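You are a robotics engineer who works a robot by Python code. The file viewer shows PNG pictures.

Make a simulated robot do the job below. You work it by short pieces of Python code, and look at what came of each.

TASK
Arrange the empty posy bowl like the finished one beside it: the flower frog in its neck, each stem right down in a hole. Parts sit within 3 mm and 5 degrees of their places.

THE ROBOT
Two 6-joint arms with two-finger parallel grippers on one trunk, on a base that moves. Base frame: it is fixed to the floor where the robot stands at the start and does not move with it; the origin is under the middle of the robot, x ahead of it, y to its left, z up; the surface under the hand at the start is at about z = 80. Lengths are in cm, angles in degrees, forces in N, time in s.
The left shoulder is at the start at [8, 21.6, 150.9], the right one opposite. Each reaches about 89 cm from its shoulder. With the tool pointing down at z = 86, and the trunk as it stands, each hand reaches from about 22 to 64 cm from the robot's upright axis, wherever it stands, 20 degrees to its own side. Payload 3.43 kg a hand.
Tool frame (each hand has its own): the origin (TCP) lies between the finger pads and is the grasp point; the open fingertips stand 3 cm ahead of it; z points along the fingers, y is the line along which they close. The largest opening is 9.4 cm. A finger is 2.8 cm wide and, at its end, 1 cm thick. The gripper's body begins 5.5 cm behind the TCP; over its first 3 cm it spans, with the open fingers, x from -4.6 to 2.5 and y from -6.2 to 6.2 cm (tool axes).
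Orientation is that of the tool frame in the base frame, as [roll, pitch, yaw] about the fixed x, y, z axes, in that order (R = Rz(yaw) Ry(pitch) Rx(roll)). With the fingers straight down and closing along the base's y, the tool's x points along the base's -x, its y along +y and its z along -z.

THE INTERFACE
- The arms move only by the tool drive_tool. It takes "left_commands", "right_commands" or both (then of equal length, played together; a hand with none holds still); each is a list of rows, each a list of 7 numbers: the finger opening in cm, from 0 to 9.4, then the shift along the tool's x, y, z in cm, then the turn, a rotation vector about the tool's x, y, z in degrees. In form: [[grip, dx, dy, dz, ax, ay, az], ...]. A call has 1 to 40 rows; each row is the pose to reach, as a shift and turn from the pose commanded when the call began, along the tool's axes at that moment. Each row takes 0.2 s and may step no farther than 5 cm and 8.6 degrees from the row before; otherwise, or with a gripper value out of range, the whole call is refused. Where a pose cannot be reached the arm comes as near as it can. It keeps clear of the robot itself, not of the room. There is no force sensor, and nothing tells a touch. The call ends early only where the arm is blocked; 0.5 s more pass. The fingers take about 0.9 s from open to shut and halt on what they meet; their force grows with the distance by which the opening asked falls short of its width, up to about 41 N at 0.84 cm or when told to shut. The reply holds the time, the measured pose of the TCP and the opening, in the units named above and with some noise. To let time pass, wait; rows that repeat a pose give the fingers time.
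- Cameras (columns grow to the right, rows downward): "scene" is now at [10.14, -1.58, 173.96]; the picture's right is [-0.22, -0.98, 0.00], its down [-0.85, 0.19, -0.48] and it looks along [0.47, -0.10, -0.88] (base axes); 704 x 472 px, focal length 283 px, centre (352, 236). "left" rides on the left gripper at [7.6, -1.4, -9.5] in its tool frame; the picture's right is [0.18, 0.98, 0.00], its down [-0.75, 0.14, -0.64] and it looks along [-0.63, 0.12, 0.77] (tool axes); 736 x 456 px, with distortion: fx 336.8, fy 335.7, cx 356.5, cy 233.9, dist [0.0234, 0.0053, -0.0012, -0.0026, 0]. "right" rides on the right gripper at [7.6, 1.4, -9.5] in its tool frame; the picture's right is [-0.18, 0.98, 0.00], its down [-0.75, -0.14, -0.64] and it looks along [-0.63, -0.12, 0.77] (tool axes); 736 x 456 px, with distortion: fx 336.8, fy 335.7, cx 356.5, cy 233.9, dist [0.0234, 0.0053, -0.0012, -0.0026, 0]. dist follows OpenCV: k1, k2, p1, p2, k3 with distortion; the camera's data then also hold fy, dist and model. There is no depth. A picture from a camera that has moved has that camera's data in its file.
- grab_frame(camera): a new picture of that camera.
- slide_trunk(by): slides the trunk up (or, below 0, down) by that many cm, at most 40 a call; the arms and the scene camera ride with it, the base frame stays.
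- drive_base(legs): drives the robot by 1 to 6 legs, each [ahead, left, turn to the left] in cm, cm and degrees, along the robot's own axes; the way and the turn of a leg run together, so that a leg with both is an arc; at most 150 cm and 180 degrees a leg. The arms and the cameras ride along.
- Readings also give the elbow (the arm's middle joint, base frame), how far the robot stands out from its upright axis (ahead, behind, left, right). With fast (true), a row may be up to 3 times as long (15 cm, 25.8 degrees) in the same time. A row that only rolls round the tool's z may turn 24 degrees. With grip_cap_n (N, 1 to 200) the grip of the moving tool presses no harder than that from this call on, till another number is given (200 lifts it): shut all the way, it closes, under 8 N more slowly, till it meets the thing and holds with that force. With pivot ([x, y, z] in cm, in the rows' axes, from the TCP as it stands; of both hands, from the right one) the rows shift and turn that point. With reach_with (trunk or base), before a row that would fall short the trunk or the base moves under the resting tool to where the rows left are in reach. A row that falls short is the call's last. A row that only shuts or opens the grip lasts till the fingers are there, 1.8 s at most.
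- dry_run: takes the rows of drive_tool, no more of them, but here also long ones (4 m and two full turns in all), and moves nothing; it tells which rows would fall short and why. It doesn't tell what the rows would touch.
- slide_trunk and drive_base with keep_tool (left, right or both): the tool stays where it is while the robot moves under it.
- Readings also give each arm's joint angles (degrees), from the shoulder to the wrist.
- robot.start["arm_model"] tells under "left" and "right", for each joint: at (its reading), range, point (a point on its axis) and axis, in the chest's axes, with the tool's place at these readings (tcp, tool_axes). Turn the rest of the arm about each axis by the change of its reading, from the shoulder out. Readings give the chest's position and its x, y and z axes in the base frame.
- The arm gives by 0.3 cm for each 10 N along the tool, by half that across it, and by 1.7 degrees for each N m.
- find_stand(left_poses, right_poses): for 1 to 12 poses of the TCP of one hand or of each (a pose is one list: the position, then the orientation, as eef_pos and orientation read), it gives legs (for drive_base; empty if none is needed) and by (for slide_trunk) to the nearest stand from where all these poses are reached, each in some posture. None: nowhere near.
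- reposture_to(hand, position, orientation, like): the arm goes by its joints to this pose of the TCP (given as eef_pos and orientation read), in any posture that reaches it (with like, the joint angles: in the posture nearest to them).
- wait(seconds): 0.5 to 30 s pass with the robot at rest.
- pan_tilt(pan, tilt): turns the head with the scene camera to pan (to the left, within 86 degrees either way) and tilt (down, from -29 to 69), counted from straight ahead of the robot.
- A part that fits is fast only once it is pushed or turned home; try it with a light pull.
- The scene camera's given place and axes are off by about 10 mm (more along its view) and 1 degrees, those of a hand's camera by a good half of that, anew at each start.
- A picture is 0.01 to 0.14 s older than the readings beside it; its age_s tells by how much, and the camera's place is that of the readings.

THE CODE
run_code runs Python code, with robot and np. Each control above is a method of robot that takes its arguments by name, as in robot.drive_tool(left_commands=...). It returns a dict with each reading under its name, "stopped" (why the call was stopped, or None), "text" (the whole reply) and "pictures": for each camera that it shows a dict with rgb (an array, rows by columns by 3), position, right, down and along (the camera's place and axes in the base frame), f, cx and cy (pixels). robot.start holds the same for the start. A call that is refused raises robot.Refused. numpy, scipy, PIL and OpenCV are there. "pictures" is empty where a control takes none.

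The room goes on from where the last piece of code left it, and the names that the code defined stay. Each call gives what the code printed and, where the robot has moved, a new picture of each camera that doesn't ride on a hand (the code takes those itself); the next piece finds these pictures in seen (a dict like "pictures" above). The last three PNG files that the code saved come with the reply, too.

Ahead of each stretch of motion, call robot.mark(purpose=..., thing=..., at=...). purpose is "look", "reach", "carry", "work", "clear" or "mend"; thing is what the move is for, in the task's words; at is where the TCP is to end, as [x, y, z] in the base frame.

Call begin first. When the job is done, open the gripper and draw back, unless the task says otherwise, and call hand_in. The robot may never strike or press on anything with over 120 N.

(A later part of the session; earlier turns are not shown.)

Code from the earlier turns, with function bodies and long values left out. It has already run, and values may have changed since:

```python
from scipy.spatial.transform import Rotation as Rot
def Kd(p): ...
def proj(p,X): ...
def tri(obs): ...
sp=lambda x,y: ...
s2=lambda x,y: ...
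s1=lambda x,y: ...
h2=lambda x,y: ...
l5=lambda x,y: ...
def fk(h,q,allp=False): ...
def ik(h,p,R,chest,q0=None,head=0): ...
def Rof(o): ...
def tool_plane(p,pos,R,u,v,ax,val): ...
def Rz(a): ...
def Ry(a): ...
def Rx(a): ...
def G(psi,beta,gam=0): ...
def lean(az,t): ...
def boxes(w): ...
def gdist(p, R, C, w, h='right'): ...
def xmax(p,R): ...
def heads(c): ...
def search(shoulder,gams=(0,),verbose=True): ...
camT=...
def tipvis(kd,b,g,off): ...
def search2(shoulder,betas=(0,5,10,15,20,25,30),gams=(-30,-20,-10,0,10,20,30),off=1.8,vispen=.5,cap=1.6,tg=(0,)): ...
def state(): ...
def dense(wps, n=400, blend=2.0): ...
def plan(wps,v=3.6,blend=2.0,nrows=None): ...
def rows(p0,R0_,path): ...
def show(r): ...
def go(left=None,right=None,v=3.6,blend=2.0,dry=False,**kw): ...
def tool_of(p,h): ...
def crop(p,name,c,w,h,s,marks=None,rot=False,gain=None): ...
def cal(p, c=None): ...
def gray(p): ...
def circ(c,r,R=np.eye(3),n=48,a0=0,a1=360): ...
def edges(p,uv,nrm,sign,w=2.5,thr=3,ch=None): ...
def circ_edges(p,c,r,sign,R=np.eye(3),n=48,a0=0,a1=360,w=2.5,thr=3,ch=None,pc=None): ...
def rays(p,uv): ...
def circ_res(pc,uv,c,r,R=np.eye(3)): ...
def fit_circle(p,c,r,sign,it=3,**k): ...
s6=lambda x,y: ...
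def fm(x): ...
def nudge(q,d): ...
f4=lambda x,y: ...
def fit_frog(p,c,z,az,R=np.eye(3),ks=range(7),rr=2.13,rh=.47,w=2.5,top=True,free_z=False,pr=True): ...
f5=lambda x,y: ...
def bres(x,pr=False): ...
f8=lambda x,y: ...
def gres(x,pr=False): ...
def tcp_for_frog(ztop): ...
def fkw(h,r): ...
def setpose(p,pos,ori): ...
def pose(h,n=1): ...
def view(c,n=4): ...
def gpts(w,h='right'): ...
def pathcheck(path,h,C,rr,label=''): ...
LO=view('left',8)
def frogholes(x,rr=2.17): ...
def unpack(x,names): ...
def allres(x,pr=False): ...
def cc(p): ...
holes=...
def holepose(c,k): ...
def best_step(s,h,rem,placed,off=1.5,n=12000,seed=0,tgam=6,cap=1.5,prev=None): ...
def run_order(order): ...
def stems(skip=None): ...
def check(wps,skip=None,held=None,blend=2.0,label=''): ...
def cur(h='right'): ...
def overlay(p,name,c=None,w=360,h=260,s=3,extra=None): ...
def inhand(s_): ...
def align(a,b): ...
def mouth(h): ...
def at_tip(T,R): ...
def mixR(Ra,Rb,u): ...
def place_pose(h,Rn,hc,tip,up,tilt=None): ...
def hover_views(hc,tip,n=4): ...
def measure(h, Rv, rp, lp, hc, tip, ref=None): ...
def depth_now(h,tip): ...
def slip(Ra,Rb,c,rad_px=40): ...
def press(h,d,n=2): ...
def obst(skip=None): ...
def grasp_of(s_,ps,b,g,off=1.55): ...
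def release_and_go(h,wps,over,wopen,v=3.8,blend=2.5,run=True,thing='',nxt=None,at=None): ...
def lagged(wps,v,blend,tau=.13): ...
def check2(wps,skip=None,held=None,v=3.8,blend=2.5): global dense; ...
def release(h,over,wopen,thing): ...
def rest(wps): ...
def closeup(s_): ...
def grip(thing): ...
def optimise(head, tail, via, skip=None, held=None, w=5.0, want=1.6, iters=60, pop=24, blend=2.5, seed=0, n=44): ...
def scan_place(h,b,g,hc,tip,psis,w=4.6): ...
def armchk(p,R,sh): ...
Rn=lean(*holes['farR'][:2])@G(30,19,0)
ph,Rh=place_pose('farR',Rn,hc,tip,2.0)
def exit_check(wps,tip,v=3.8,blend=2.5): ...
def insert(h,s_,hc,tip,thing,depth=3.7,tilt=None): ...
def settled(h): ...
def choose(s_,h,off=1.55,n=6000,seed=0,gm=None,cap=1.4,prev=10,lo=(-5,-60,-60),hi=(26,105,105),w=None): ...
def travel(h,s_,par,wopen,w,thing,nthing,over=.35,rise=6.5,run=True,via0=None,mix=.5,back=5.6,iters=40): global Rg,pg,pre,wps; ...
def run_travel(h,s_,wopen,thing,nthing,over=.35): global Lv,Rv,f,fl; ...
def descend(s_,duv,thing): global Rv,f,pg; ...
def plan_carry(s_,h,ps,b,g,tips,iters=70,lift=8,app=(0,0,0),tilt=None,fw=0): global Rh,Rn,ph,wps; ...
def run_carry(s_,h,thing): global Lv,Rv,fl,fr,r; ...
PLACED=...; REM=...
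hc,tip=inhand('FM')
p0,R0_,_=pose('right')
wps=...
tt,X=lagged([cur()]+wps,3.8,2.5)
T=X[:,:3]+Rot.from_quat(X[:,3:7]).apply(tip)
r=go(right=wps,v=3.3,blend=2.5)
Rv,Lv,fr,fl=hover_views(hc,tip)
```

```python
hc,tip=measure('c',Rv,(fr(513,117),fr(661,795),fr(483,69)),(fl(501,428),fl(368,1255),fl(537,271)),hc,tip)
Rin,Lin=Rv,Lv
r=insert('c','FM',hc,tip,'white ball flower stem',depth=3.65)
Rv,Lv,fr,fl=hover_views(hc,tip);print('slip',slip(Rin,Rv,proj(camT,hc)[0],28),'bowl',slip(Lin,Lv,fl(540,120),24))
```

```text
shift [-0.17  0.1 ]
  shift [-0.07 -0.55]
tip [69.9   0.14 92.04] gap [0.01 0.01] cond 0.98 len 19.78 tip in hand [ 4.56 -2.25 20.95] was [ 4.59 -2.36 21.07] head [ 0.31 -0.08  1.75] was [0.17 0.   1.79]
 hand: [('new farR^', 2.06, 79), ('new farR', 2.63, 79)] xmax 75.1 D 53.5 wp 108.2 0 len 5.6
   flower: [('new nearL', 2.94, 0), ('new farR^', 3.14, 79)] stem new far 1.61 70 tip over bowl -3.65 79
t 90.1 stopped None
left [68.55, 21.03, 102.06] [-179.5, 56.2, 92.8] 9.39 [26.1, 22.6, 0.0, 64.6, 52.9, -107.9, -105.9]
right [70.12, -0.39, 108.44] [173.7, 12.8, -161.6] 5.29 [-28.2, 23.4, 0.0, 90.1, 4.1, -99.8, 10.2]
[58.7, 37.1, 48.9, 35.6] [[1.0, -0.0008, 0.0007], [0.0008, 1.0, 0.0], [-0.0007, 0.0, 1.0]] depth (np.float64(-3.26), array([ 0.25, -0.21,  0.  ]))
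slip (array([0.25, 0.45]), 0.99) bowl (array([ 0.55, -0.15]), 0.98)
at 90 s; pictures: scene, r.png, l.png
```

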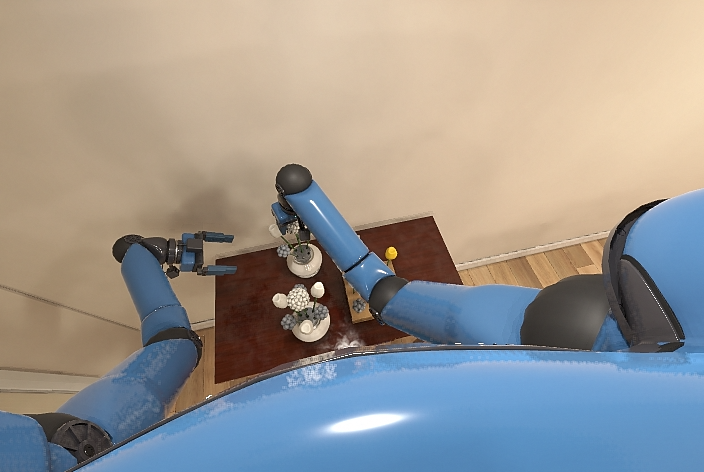

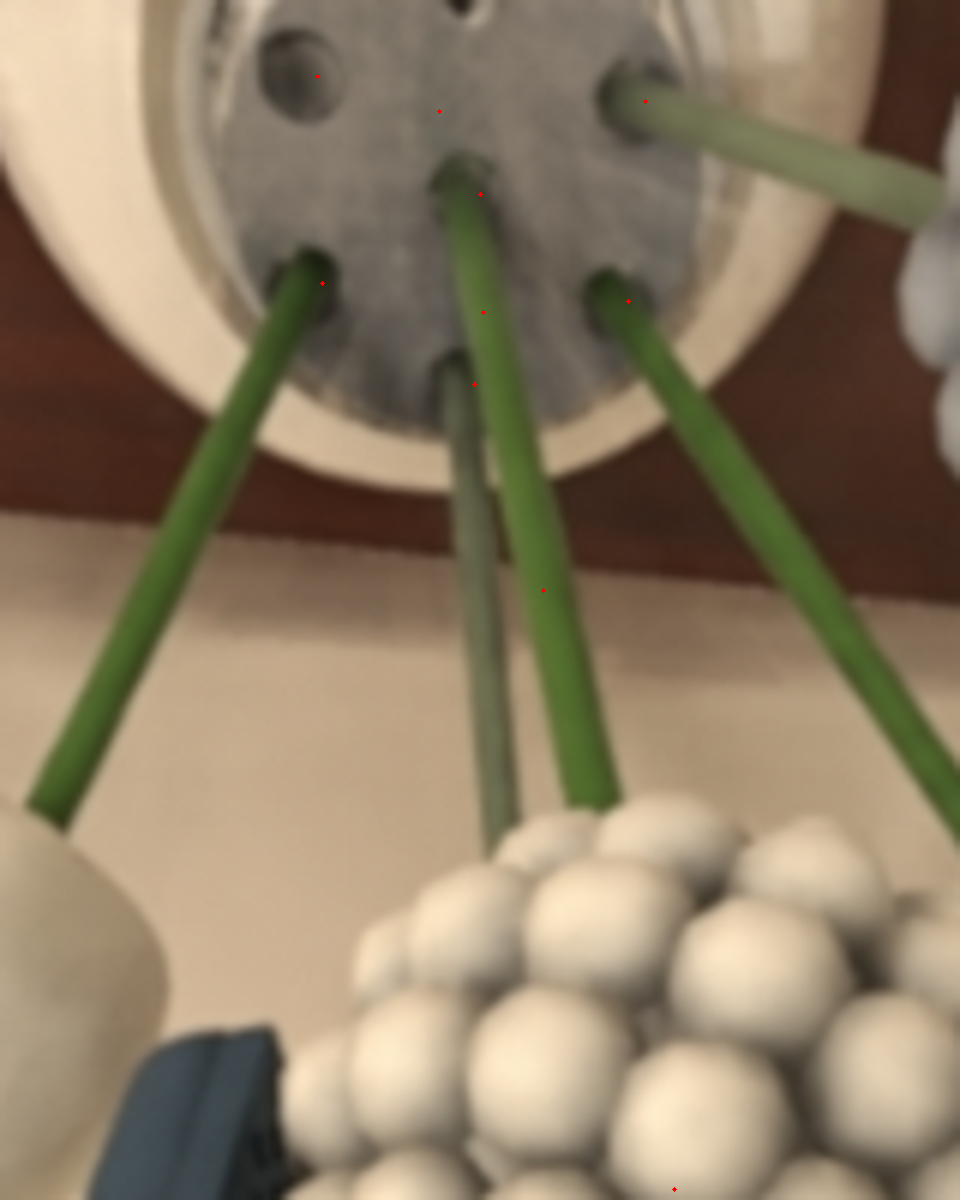

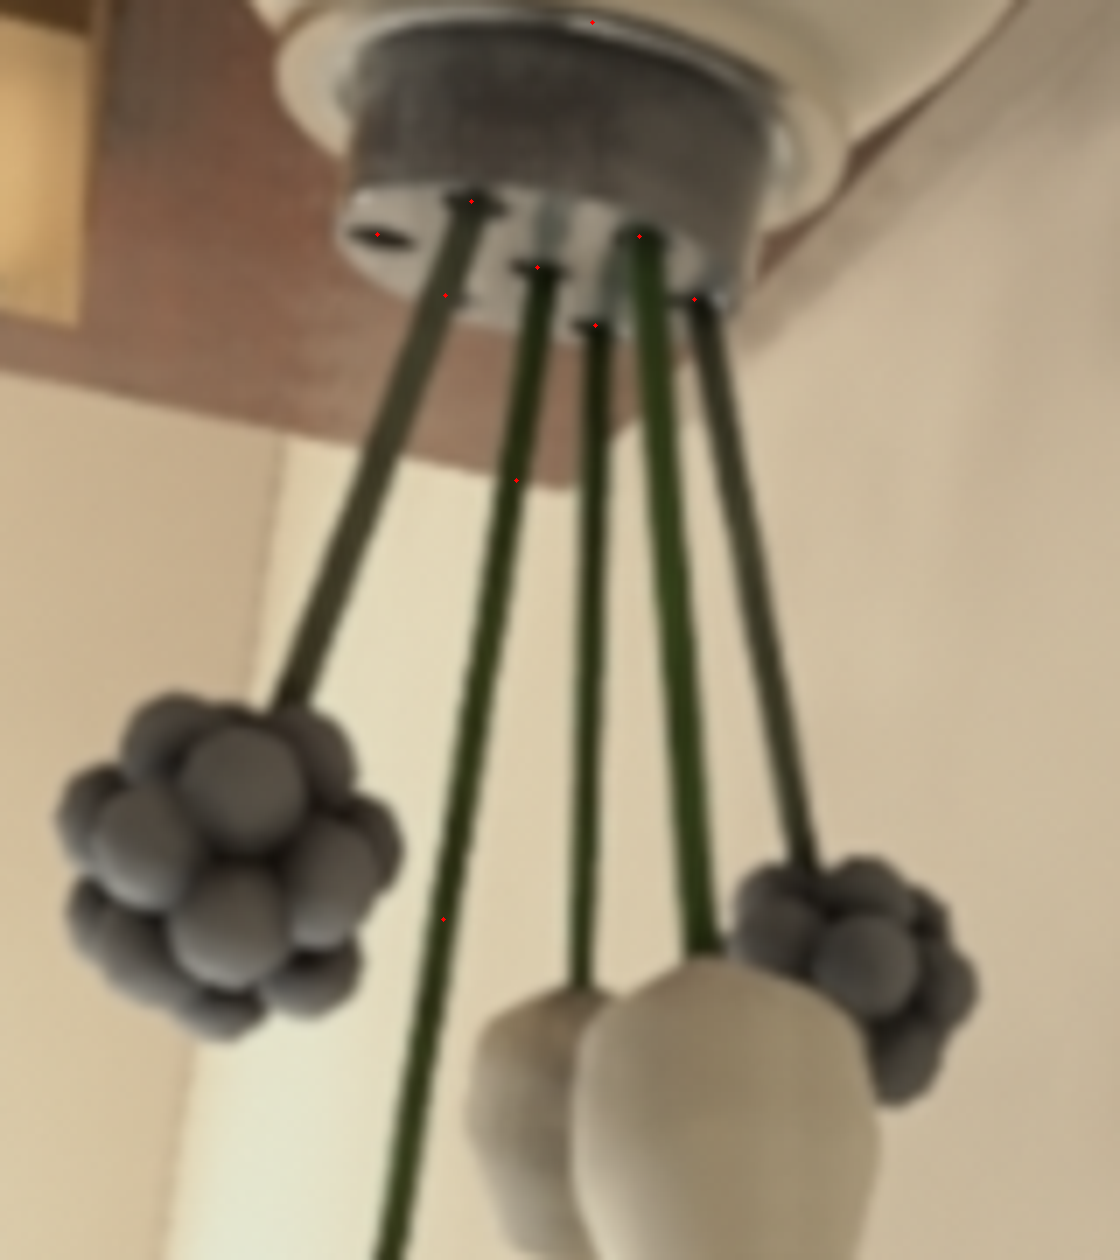

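```python
PLACED['c']=settled('c')
par=choose('ML','near',prev=20,cap=1.8)
PLACED['c']=pose('right')[0]+pose('right')[1]@hc
w=4.7;travel('c','ML',par,7.2,w,'','',back=5.6,rise=6.5,via0=[(np.array([62,-7,113.5]),G(32,24,4),5.5)],iters=50)
print([(a[0].round(1),a[1][:,2].round(2)) for a in wps])
```

```text
ML near (array([10., -1., 49., 42.]), np.float64(1.34), np.float64(1.36), np.float64(58.0))
descent hand: [('FL', 1.33, 79), ('MM^', 1.37, 79)] xmax 59.9 D 44.6 wp 101.9 0 len 5.6
cost 62.7 [array([ 63.5,  -6.1, 115.1])]
ideal hand: [('new c', 0.55, 3), ('ML^', 1.64, 79)] xmax 75.2 D 53.3 wp 110.3 19 len 33.6
lag   hand: [('new c', 0.55, 8), ('ML^', 1.67, 64)] xmax 75.2 D 53.3 wp 109.3 20 len 2.6
every row is in reach
[(array([ 69.6,  -1. , 114.8]), array([ 0.17,  0.17, -0.97])), (array([ 63.5,  -6.1, 115.1]), array([ 0.32,  0.27, -0.91])), (array([ 53.2, -14.6, 104.2]), array([ 0.13,  0.12, -0.98])), (array([ 53.3, -14.4, 102.2]), array([ 0.13,  0.12, -0.98]))]
at 90 s; pictures: scene
```

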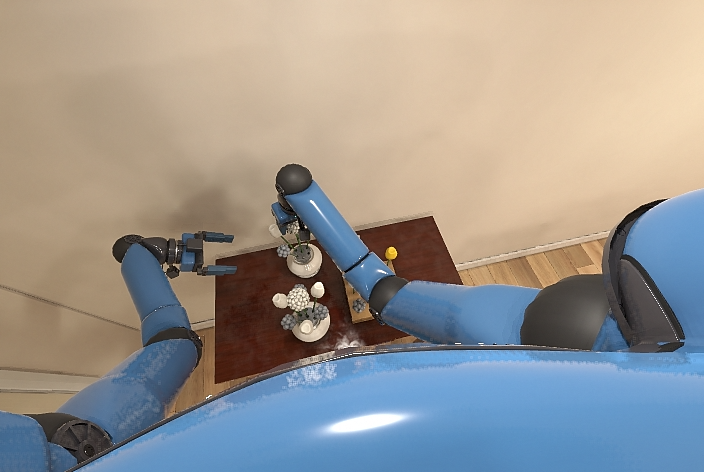

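```python
PLACED['c']=settled('c')
run_travel('c','ML',7.2,'white ball flower stem','white tulip stem',over=.35)
fl=overlay(LO|{'rgb':Lv['rgb']},'l.png',c=(240,170),w=480,h=340,s=3)
```

```text
t 91.0 stopped None
left [68.63, 21.04, 102.03] [-179.3, 56.0, 93.0] 9.39 [26.1, 22.6, 0.0, 64.6, 52.9, -107.9, -105.8]
right [70.07, -0.27, 108.49] [173.7, 12.8, -161.6] 7.18 [-28.2, 23.3, 0.0, 90.5, 4.1, -100.0, 10.2]
t 93.8 stopped None
left [68.64, 21.04, 102.01] [-179.3, 56.0, 93.0] 9.39 [26.1, 22.6, 0.0, 64.6, 52.9, -107.9, -105.8]
right [53.23, -14.49, 102.18] [-179.1, 9.8, -130.7] 4.67 [-19.9, -9.7, 0.0, 120.7, 4.1, -102.0, -28.2]
[ 53.31 -14.44 102.25] [ 53.23 -14.49 102.18]
at 94 s; pictures: scene, r.png, l.png
```

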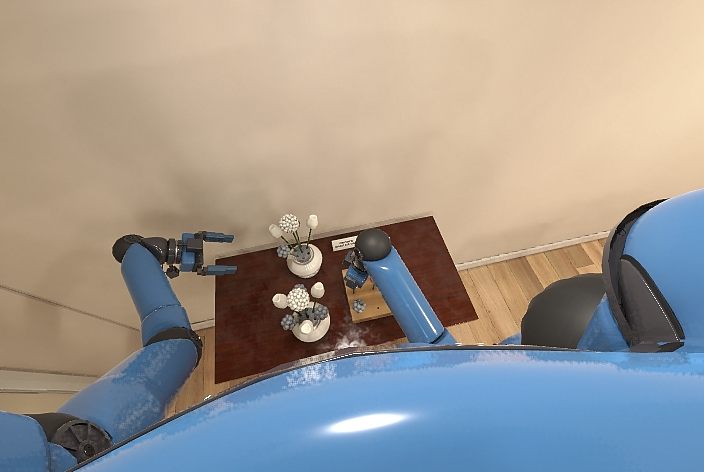

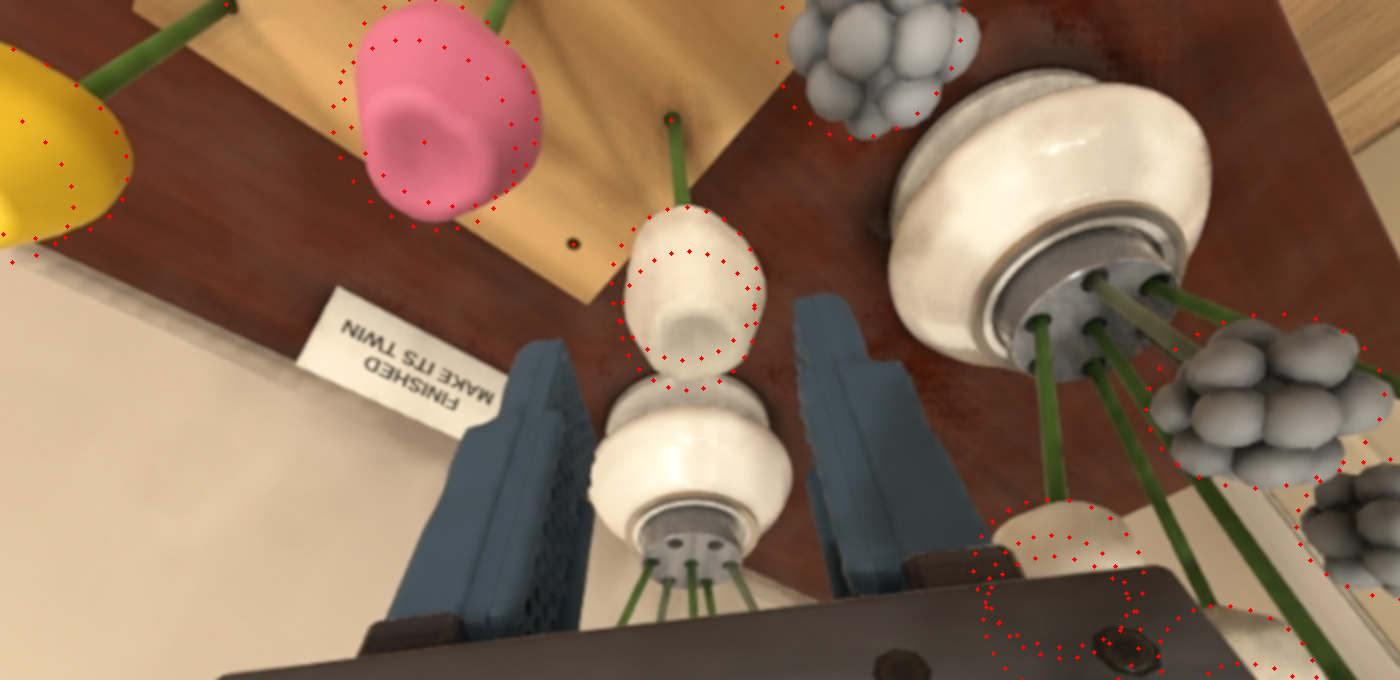

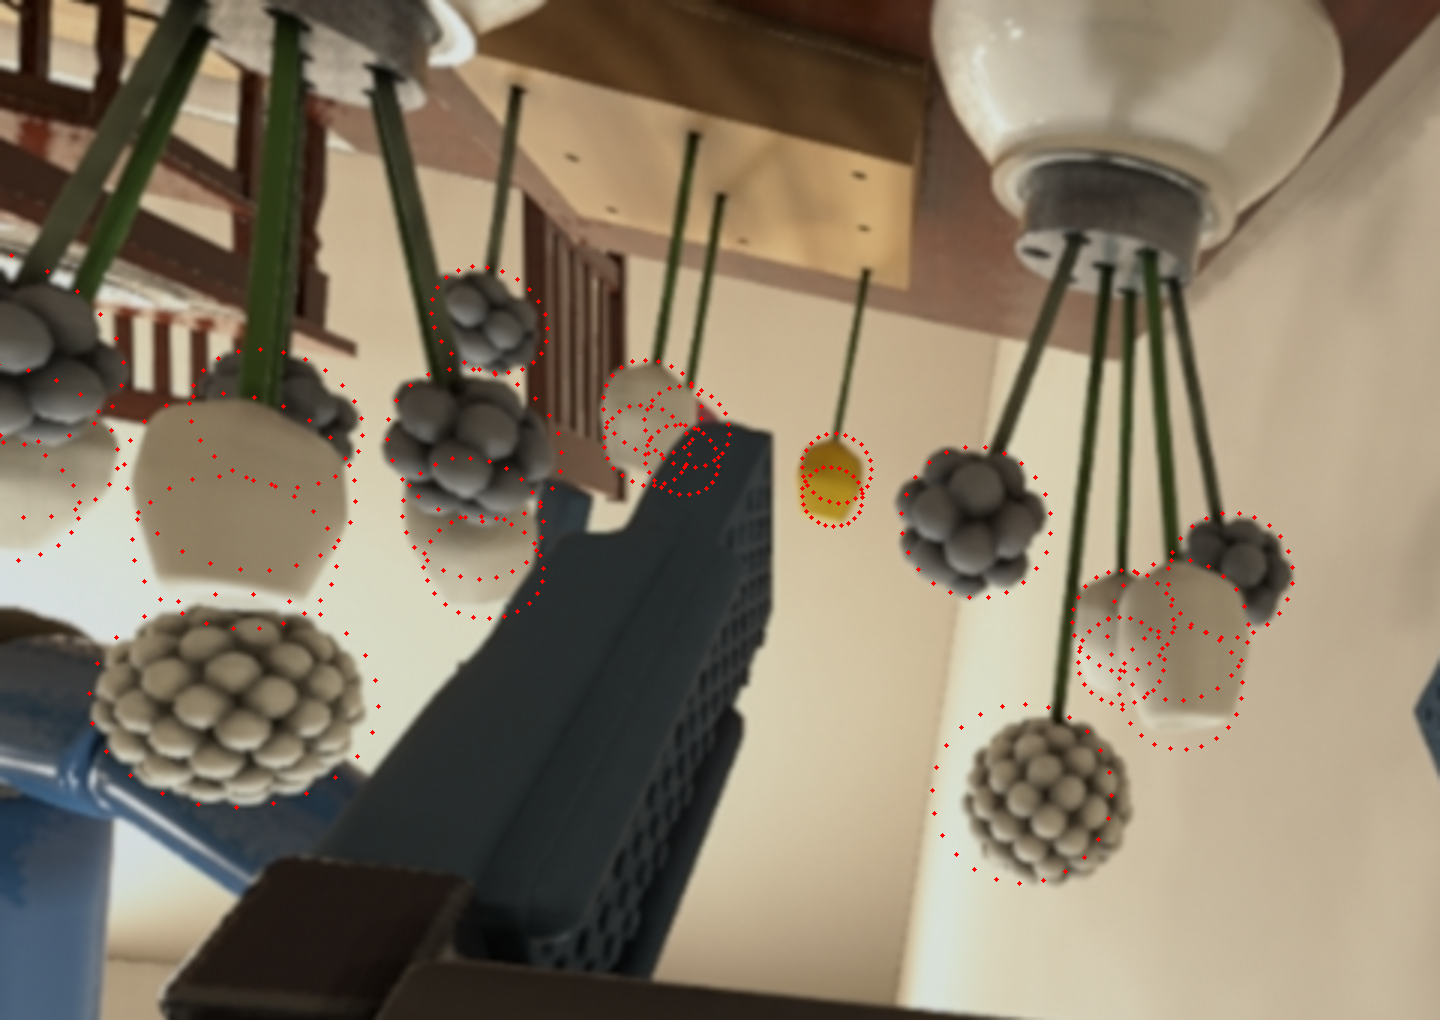

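```python
Sx=view('scene',6);X,e=tri([(cc(LO),(1048+.5)/3-.5,(799+.5)/3-.5),(cc(Sx),290,223)]);print(X,e);PLACED['c']=np.array([70.9,0,106.95])
descend('ML',(2,-1.5),'white tulip stem')
```

```text
[ 70.87   0.48 106.92] [np.float64(0.02850821660513581), np.float64(0.02850821660513955)]
 hand: [('FL', 1.25, 79), ('MM^', 1.35, 79)] xmax 59.7 D 44.6 wp 102.1 0 len 5.5
t 95.1 stopped None
left [68.64, 21.04, 102.02] [-179.3, 56.0, 93.0] 9.39 [26.1, 22.6, 0.0, 64.6, 52.9, -107.9, -105.8]
right [53.77, -13.97, 96.79] [-179.1, 9.8, -130.7] 4.67 [-20.5, -10.3, 0.0, 111.3, 3.9, -92.0, -28.3]
[ 53.56 -14.06  96.66] [ 53.77 -13.97  96.79]
at 95 s; pictures: scene, r.png
```

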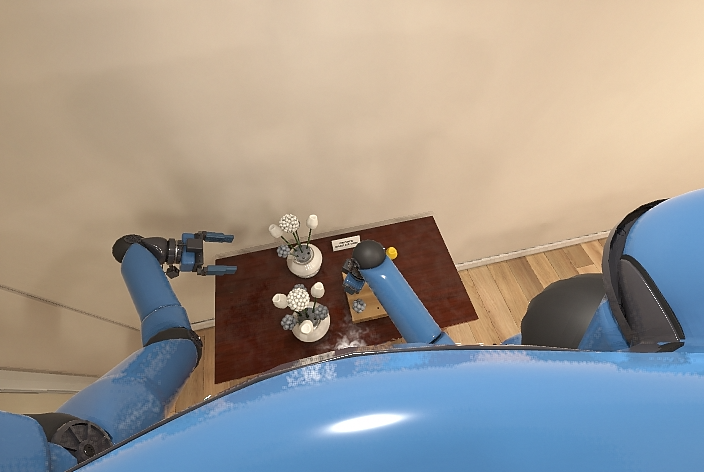

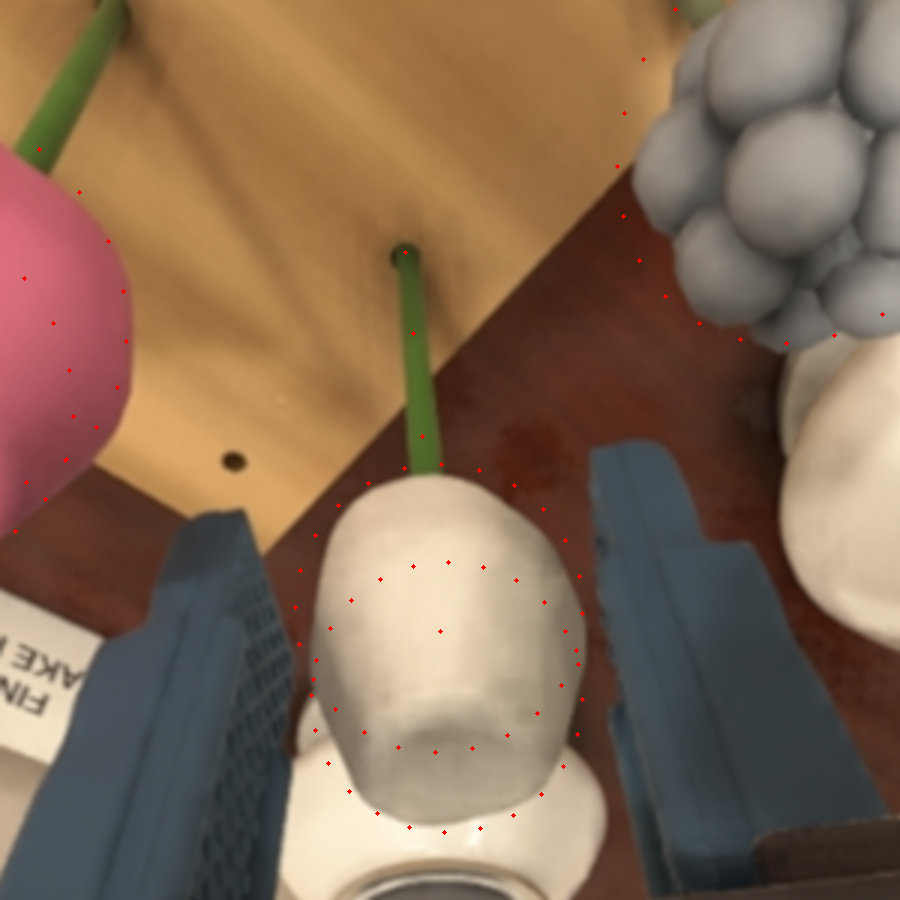

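```python
PLACED['c']=np.array([70.87,.48,106.92]);DEP=3.55
grip('white tulip stem')
Rg0,f=closeup('ML')
hc,tip=inhand('ML');print(hc,tip);p0,R0_,_=pose('right')
scan_place('near',10,-1,hc,tip,range(10,91,8),w=4.6)
```

```text
t 97.0 stopped None
left [68.63, 21.05, 102.02] [-179.3, 56.0, 93.0] 9.39 [26.1, 22.6, 0.0, 64.6, 52.9, -107.9, -105.8]
right [53.56, -14.03, 96.87] [-178.7, 10.0, -131.1] 3.38 [-20.7, -10.5, 0.0, 111.5, 3.7, -91.6, -27.8]
[-0.02  0.    1.21] [ 2.12 -0.24 16.18]
10 clear -1.91 fin c xmax [66.2 65.6 65.1 64.5] D 49.7 wp 93.2
18 clear -0.82 fin c xmax [66.8 66.2 65.7 65. ] D 49.6 wp 92.8
26 clear 0.47 fin c xmax [67.2 66.6 66.2 65.5] D 49.5 wp 92.7
34 clear 1.08 new nearL xmax [67.6 67.  66.5 65.9] D 49.4 wp 92.8
42 clear 1.39 new nearL xmax [67.9 67.3 66.8 66.1] D 49.4 wp 93.0
50 clear 1.7 new nearL xmax [68.  67.4 66.9 66.3] D 49.4 wp 93.4
58 clear 1.42 new c xmax [68.  67.4 67.  66.3] D 49.5 wp 94.0
66 clear 1.18 new c xmax [67.9 67.3 66.9 66.2] D 49.6 wp 94.7
74 clear 1.1 new c xmax [67.7 67.1 66.7 66. ] D 49.7 wp 95.6
82 clear 1.17 new c xmax [67.4 66.8 66.3 65.7] D 49.9 wp 96.5
90 clear 1.33 new c xmax [67.3 66.7 66.2 65.6] D 50.1 wp 97.6
at 97 s; pictures: scene, r.png
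```

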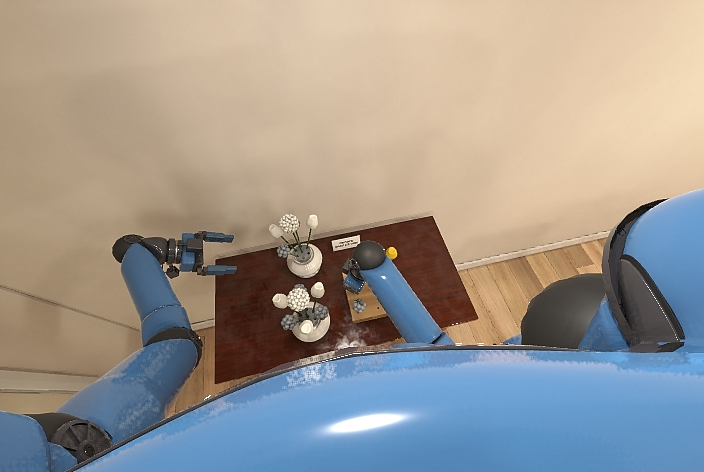

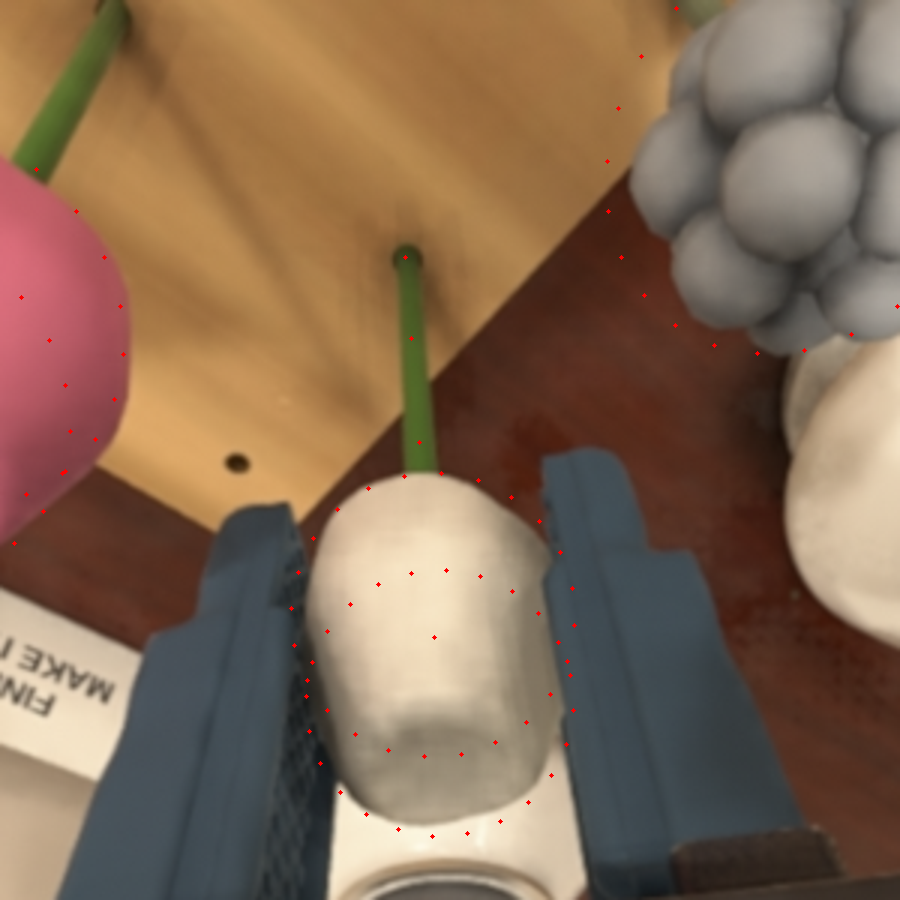

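```python
Rn=lean(*holes['near'][:2])@G(52,10,-1);ph,Rh=place_pose('near',Rn,hc,tip,2.0);ph2,_=place_pose('near',Rn,hc,tip,3.2)
wps=[(p0+[0,0,8],R0_,0),at_tip([62,-9.5,92.7],mixR(R0_,Rh,.6)),(ph2+[.1,-1,0],Rh,0),(ph,Rh,0)]
check2([cur()]+wps,'ML',(hc,tip,2.2));print(go(right=wps,v=3.8,blend=2.5,dry=True),exit_check([cur()]+wps,tip));print([a[0].round(1) for a in wps])
def worst(wps,pref,w=3.6):
    tt,X=lagged(wps,3.8,2.5);nm,C,rr=obst();d=(gdist(X[:,:3],Rot.from_quat(X[:,3:7]).as_matrix(),C,w)-rr).min(0);print({n:round(float(x),1) for n,x in zip(nm,d) if n.startswith(pref) and x<5})
worst([cur()]+wps,('fin','new'))
```

```text
ideal hand: [('FL', 1.38, 0), ('MM^', 1.42, 0)] xmax 66.3 D 45.3 wp 106.0 30 len 25.8
   flower: [('FL', 2.6, 0), ('MM', 2.61, 0)] stem new nearL 2.13 79 tip over bowl 0.58 0
lag   hand: [('FL', 1.38, 0), ('MM^', 1.42, 0)] xmax 66.3 D 45.3 wp 104.8 22 len 2.2
   flower: [('FL', 2.6, 0), ('MM', 2.61, 0)] stem new nearL 2.17 54 tip over bowl 0.58 0
every row is in reach [np.float64(0.04), np.float64(0.12)]
[array([ 53.6, -14. , 104.9]), array([ 58.4,  -9.8, 108.6]), array([ 61.8,  -1.7, 108.6]), array([ 62.1,  -0.7, 107.5])]
{'new c': 2.2, 'fin farR': 2.9, 'fin farR^': 2.4, 'fin c': 4.4}
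at 97 s; pictures: scene
```

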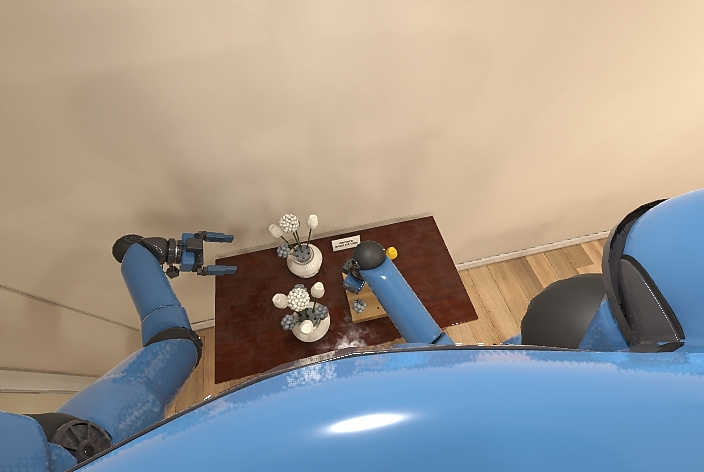

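```python
run_carry('ML','near','white tulip stem')
```

```text
t 99.2 stopped None
left [68.62, 21.02, 102.02] [-179.3, 56.0, 93.0] 9.39 [26.1, 22.6, 0.0, 64.6, 52.9, -107.9, -105.8]
right [62.01, -0.83, 107.54] [-166.7, 20.2, -124.5] 3.38 [-37.0, 6.7, 0.0, 109.8, -6.5, -93.3, -17.8]
[58.8, 37.1, 48.9, 35.6] [ 62.05  -0.67 107.47]
at 99 s; pictures: scene, r.png, l.png
```

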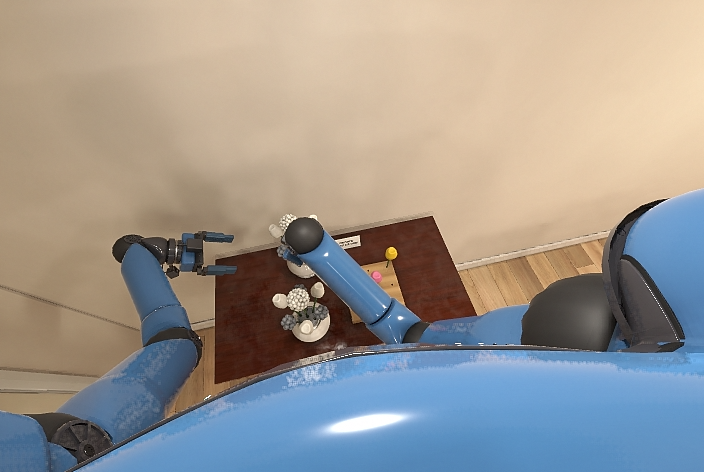

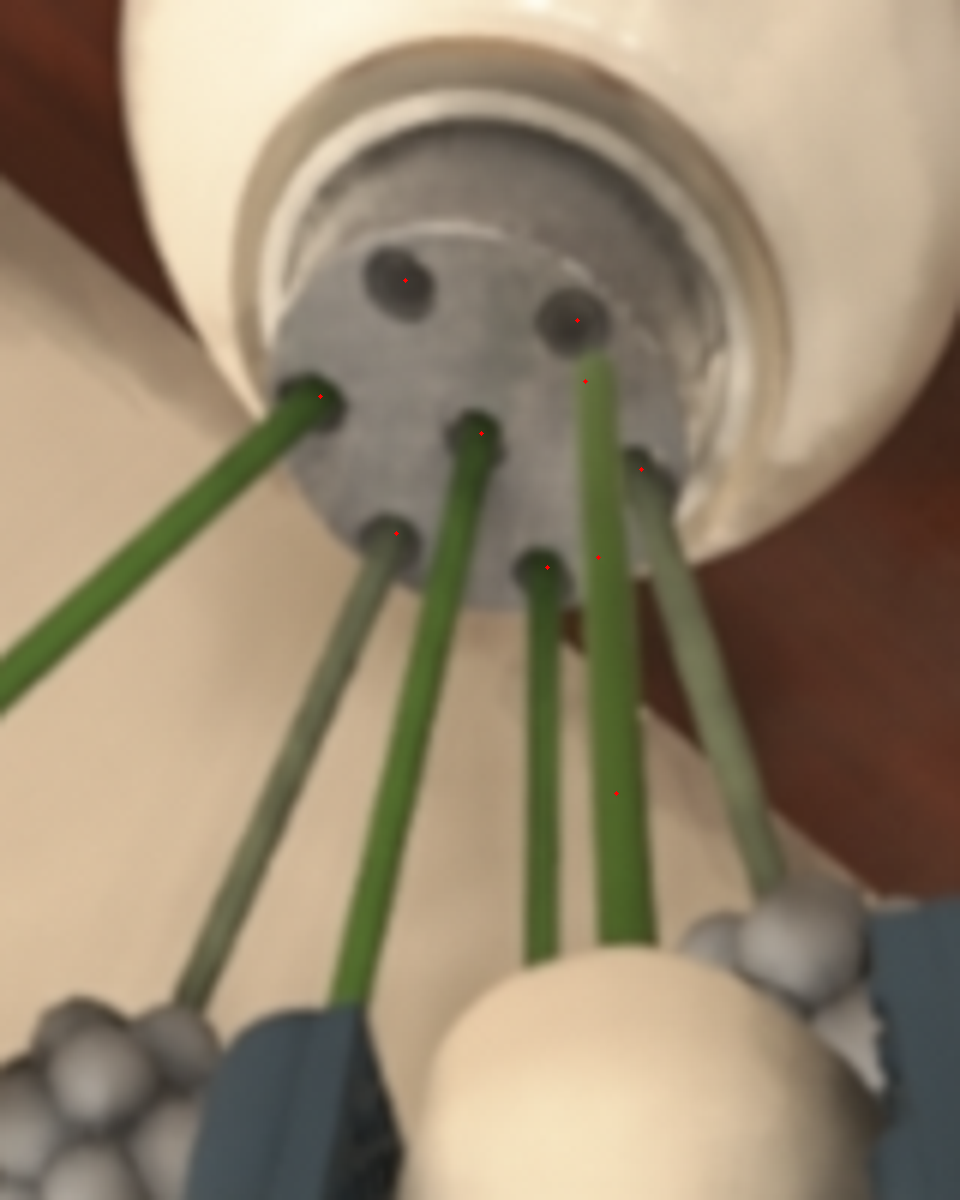

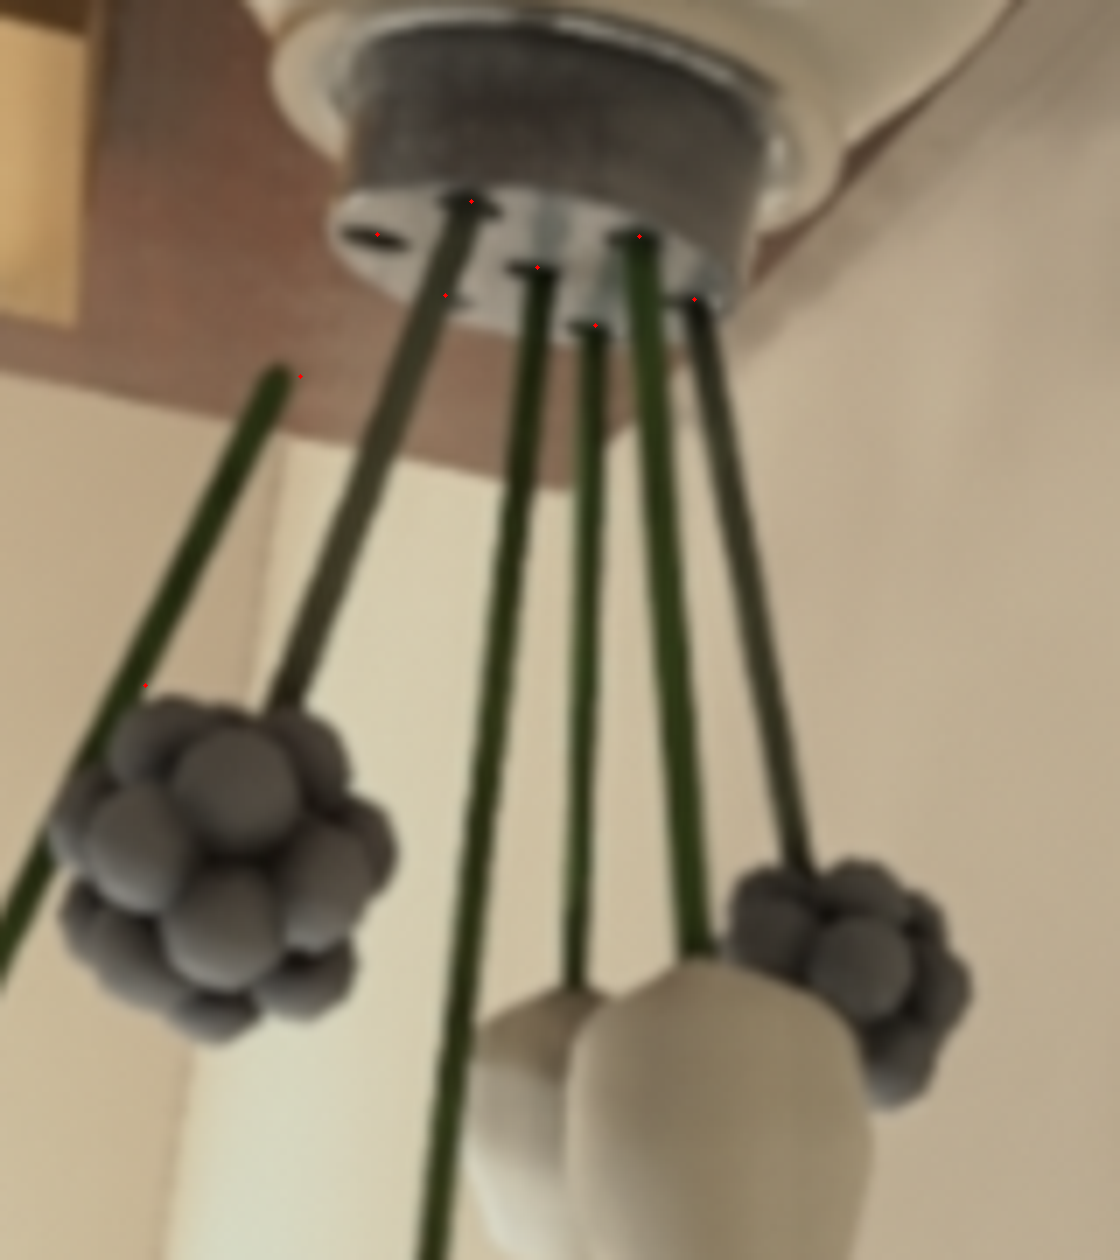

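```python
hc,tip=measure('near',Rv,(fr(594,369),fr(628,935),fr(573,322)),(fl(279,378),fl(0,950),fl(375,239)),hc,tip)
Rin,Lin=Rv,Lv
r=insert('near','ML',hc,tip,'white tulip stem',depth=3.68)
Rv,Lv,fr,fl=hover_views(hc,tip);print('slip',slip(Rin,Rv,proj(camT,hc)[0]+[0,-30],28),'bowl',slip(Lin,Lv,fl(540,120),24))
```

```text
shift [ 0.61 -0.4 ]
  shift [ 0.29 -0.67]
tip [67.02 -0.25 91.9 ] gap [0. 0.] cond 0.68 len 15.24 tip in hand [ 2.29 -0.06 16.27] was [ 2.12 -0.24 16.18] head [0.08 0.01 1.19] was [-0.02  0.    1.21]
 hand: [('new c', 1.51, 79), ('new nearL', 1.54, 79)] xmax 68.0 D 49.6 wp 93.6 0 len 5.7
   flower: [('new nearL', 2.0, 79), ('new c', 3.24, 31)] stem new c 1.5 42 tip over bowl -3.49 79
t 101.2 stopped None
left [68.44, 20.99, 102.11] [-179.5, 56.2, 92.7] 9.39 [26.1, 22.6, 0.0, 64.6, 52.9, -107.9, -105.9]
right [64.03, -0.32, 102.38] [-165.0, 20.3, -124.0] 3.38 [-36.5, 7.1, 0.0, 99.5, -7.5, -82.8, -17.5]
[58.7, 37.1, 48.9, 35.6] [[1.0, -0.0008, 0.0011], [0.0008, 1.0, 0.0], [-0.0011, 0.0, 1.0]] depth (np.float64(-3.58), array([0.33, 0.14, 0.11]))
slip (array([ 1.45, -0.35]), 0.95) bowl (array([ 1.45, -0.35]), 0.95)
at 101 s; pictures: scene, r.png, l.png
```

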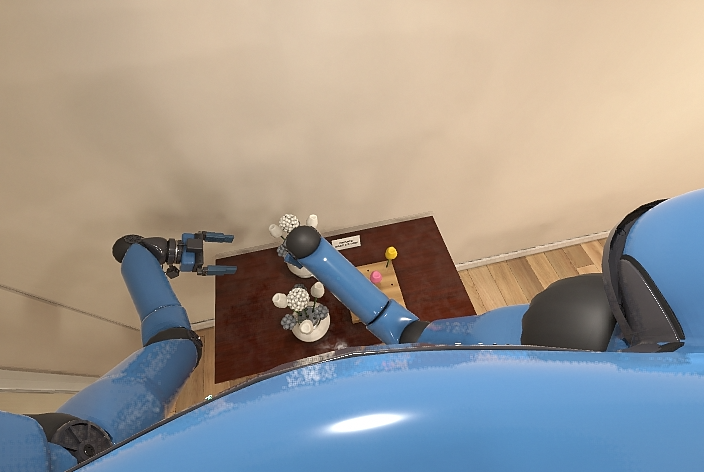

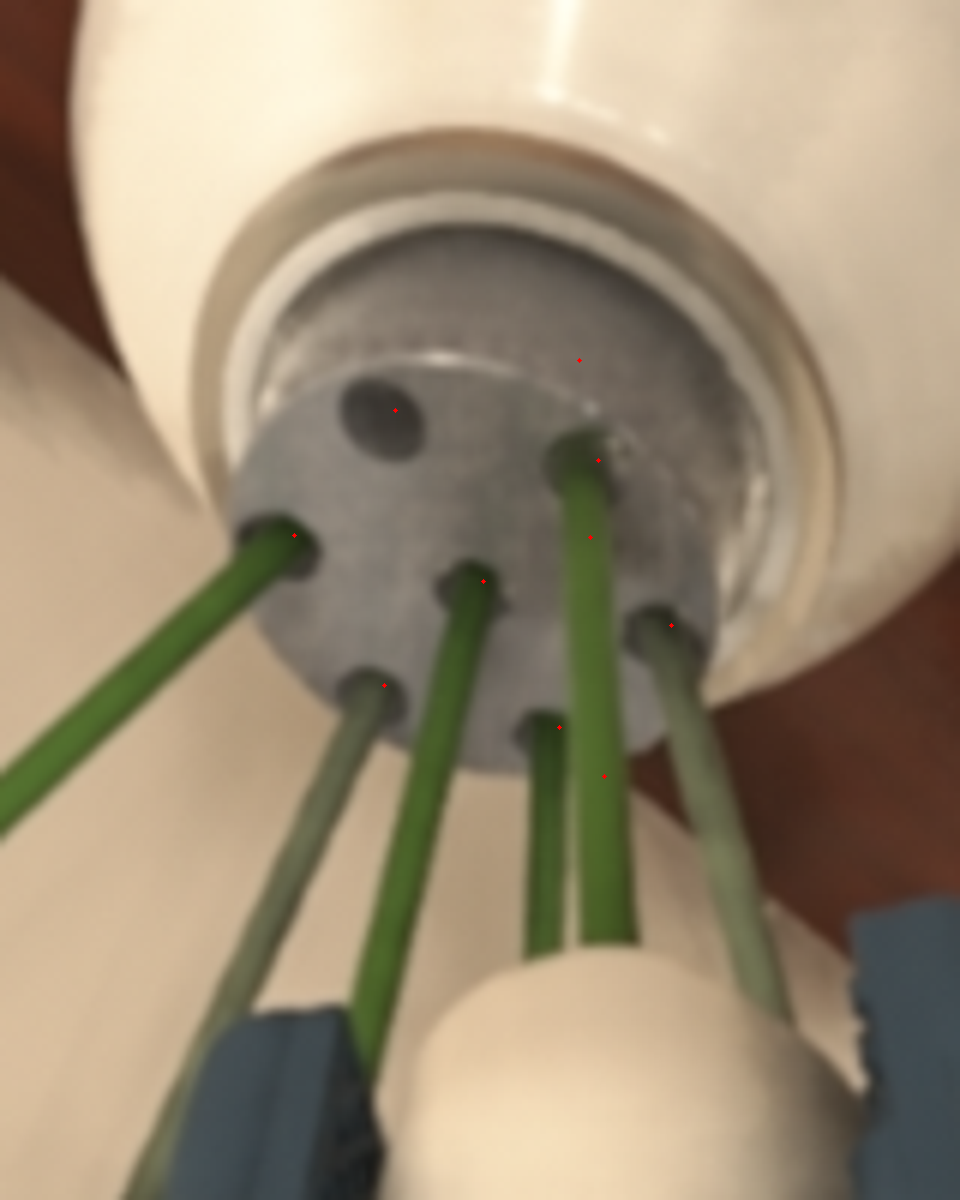

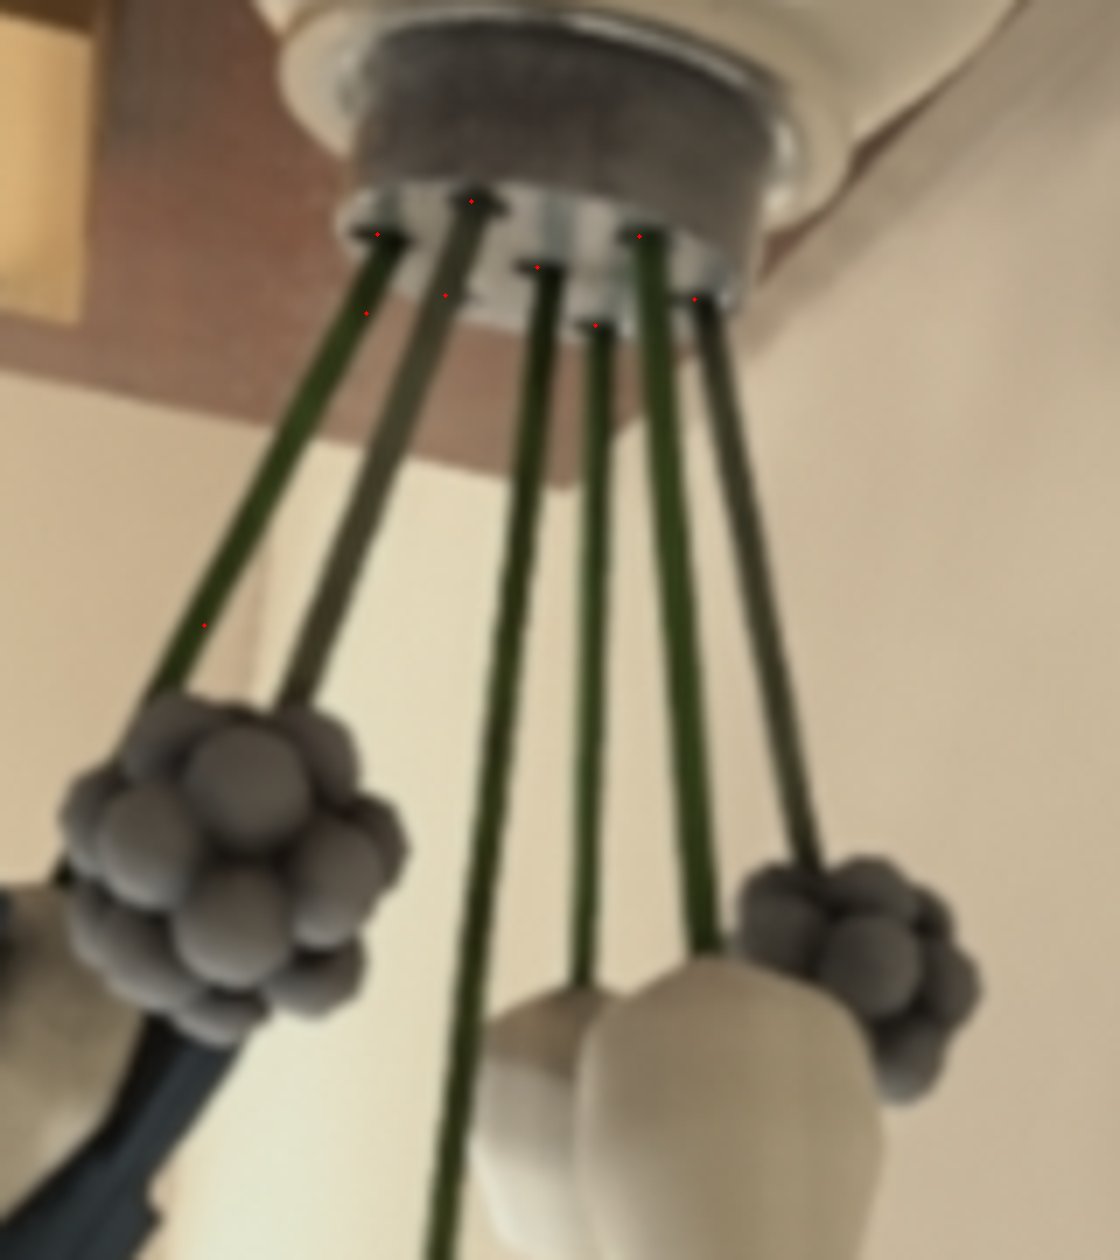

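```python
PLACED['near']=settled('near')
par=choose('FL','nearR',prev=20,cap=1.8,gm=20,n=9000)
par2=choose('FL','nearR',prev=40,cap=1.8,gm=20,n=9000,lo=(-5,20,20))
PLACED['near']=pose('right')[0]+pose('right')[1]@hc
```

```text
FL nearR (array([  0.,  16., -21., -25.]), np.float64(2.89), np.float64(1.8), np.float64(113.0))
FL nearR (array([22.,  9., 40., 40.]), np.float64(2.62), np.float64(0.63), np.float64(37.0))
at 101 s; pictures: none, as the robot has not moved
```

```python
w=5.3;travel('near','FL',par,4.7,w,'','',back=5.2,rise=6.0,via0=[(np.array([58,-9,108.]),G(25,14,8),5.0)],iters=60)
print([(a[0].round(1),a[1][:,2].round(2)) for a in wps]);worst([(*pose('right')[:2],4.7)]+wps,('fin','new','MM'),5)
```

```text
descent hand: [('MM^', 2.79, 79), ('MM', 3.6, 79)] xmax 52.8 D 42.8 wp 93.4 0 len 5.1
cost 71.5 [array([ 50.8, -11.4, 110.1])]
ideal hand: [('new near', 0.44, 2), ('new near^', 0.69, 5)] xmax 68.1 D 49.6 wp 108.9 43 len 47.5
lag   hand: [('new near', 0.44, 7), ('new near^', 0.69, 10)] xmax 68.1 D 49.6 wp 108.3 43 len 3.4
every row is in reach
[(array([ 61.9,  -0.8, 107.9]), array([ 0.4 ,  0.13, -0.91])), (array([ 50.8, -11.4, 110.1]), array([ 0.23,  0.15, -0.96])), (array([ 46.9, -15.1, 101.7]), array([ 0.1 ,  0.26, -0.96])), (array([ 47. , -14.9,  99.7]), array([ 0.1 ,  0.26, -0.96]))]
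{'MM': 5.0, 'MM^': 4.9, 'new farR': 4.5, 'new nearL': 1.5, 'new c': 1.4, 'new near': 0.6, 'new near^': 0.8, 'fin far': 4.7, 'fin farR': 3.0, 'fin farR^': 1.7, 'fin c': 3.7}
at 101 s; pictures: scene
```

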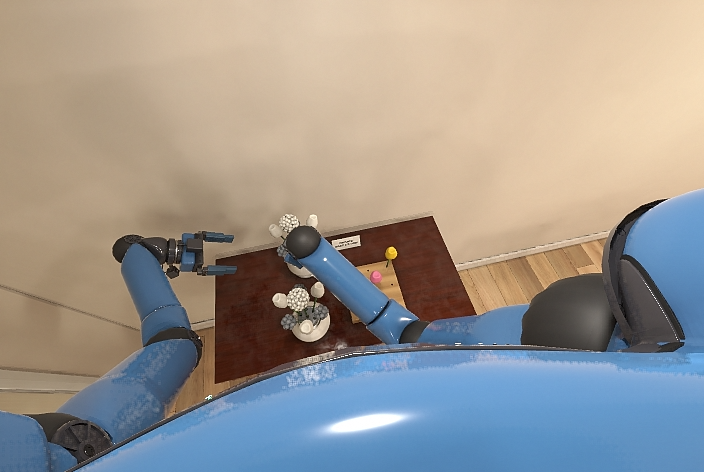

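```python
wps[1]=(np.array([53.5,-12.5,109.5]),wps[1][1],5.0);st_=(*pose('right')[:2],4.7)
check2([st_]+wps);worst([st_]+wps,('fin','new','MM'),5);txt=go(right=wps,v=3.8,blend=2.5,dry=True);print(txt)
if txt.startswith('every'):
    PLACED['near']=settled('near')
    run_travel('near','FL',4.7,'white tulip stem','blue flower stem',over=.4)
```

```text
ideal hand: [('new near', 0.44, 2), ('new near^', 0.69, 5)] xmax 68.1 D 49.6 wp 108.1 44 len 47.5
lag   hand: [('new near', 0.44, 7), ('new near^', 0.69, 11)] xmax 68.1 D 49.6 wp 107.5 44 len 3.4
{'MM': 5.0, 'MM^': 4.4, 'new farR': 4.5, 'new nearL': 1.5, 'new c': 1.4, 'new near': 0.6, 'new near^': 0.8, 'fin far': 4.7, 'fin farR': 3.7, 'fin farR^': 2.5, 'fin c': 3.7}
every row is in reach
t 101.9 stopped None
left [68.53, 20.94, 102.13] [-179.4, 56.1, 93.0] 9.39 [26.1, 22.6, 0.0, 64.6, 52.9, -108.0, -105.8]
right [63.91, -0.39, 102.44] [-165.6, 20.1, -124.2] 4.68 [-36.4, 7.0, 0.0, 100.1, -7.1, -83.6, -17.6]
t 105.7 stopped None
left [68.54, 20.94, 102.12] [-179.4, 56.1, 93.0] 9.39 [26.1, 22.6, 0.0, 64.6, 52.9, -107.9, -105.8]
right [46.99, -14.86, 99.86] [164.2, 0.3, 158.7] 5.26 [-17.3, -21.6, 0.0, 124.9, 12.2, -93.0, 40.3]
[ 47.02 -14.89  99.74] [ 46.99 -14.86  99.86]
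at 106 s; pictures: scene, r.png, l.png
```

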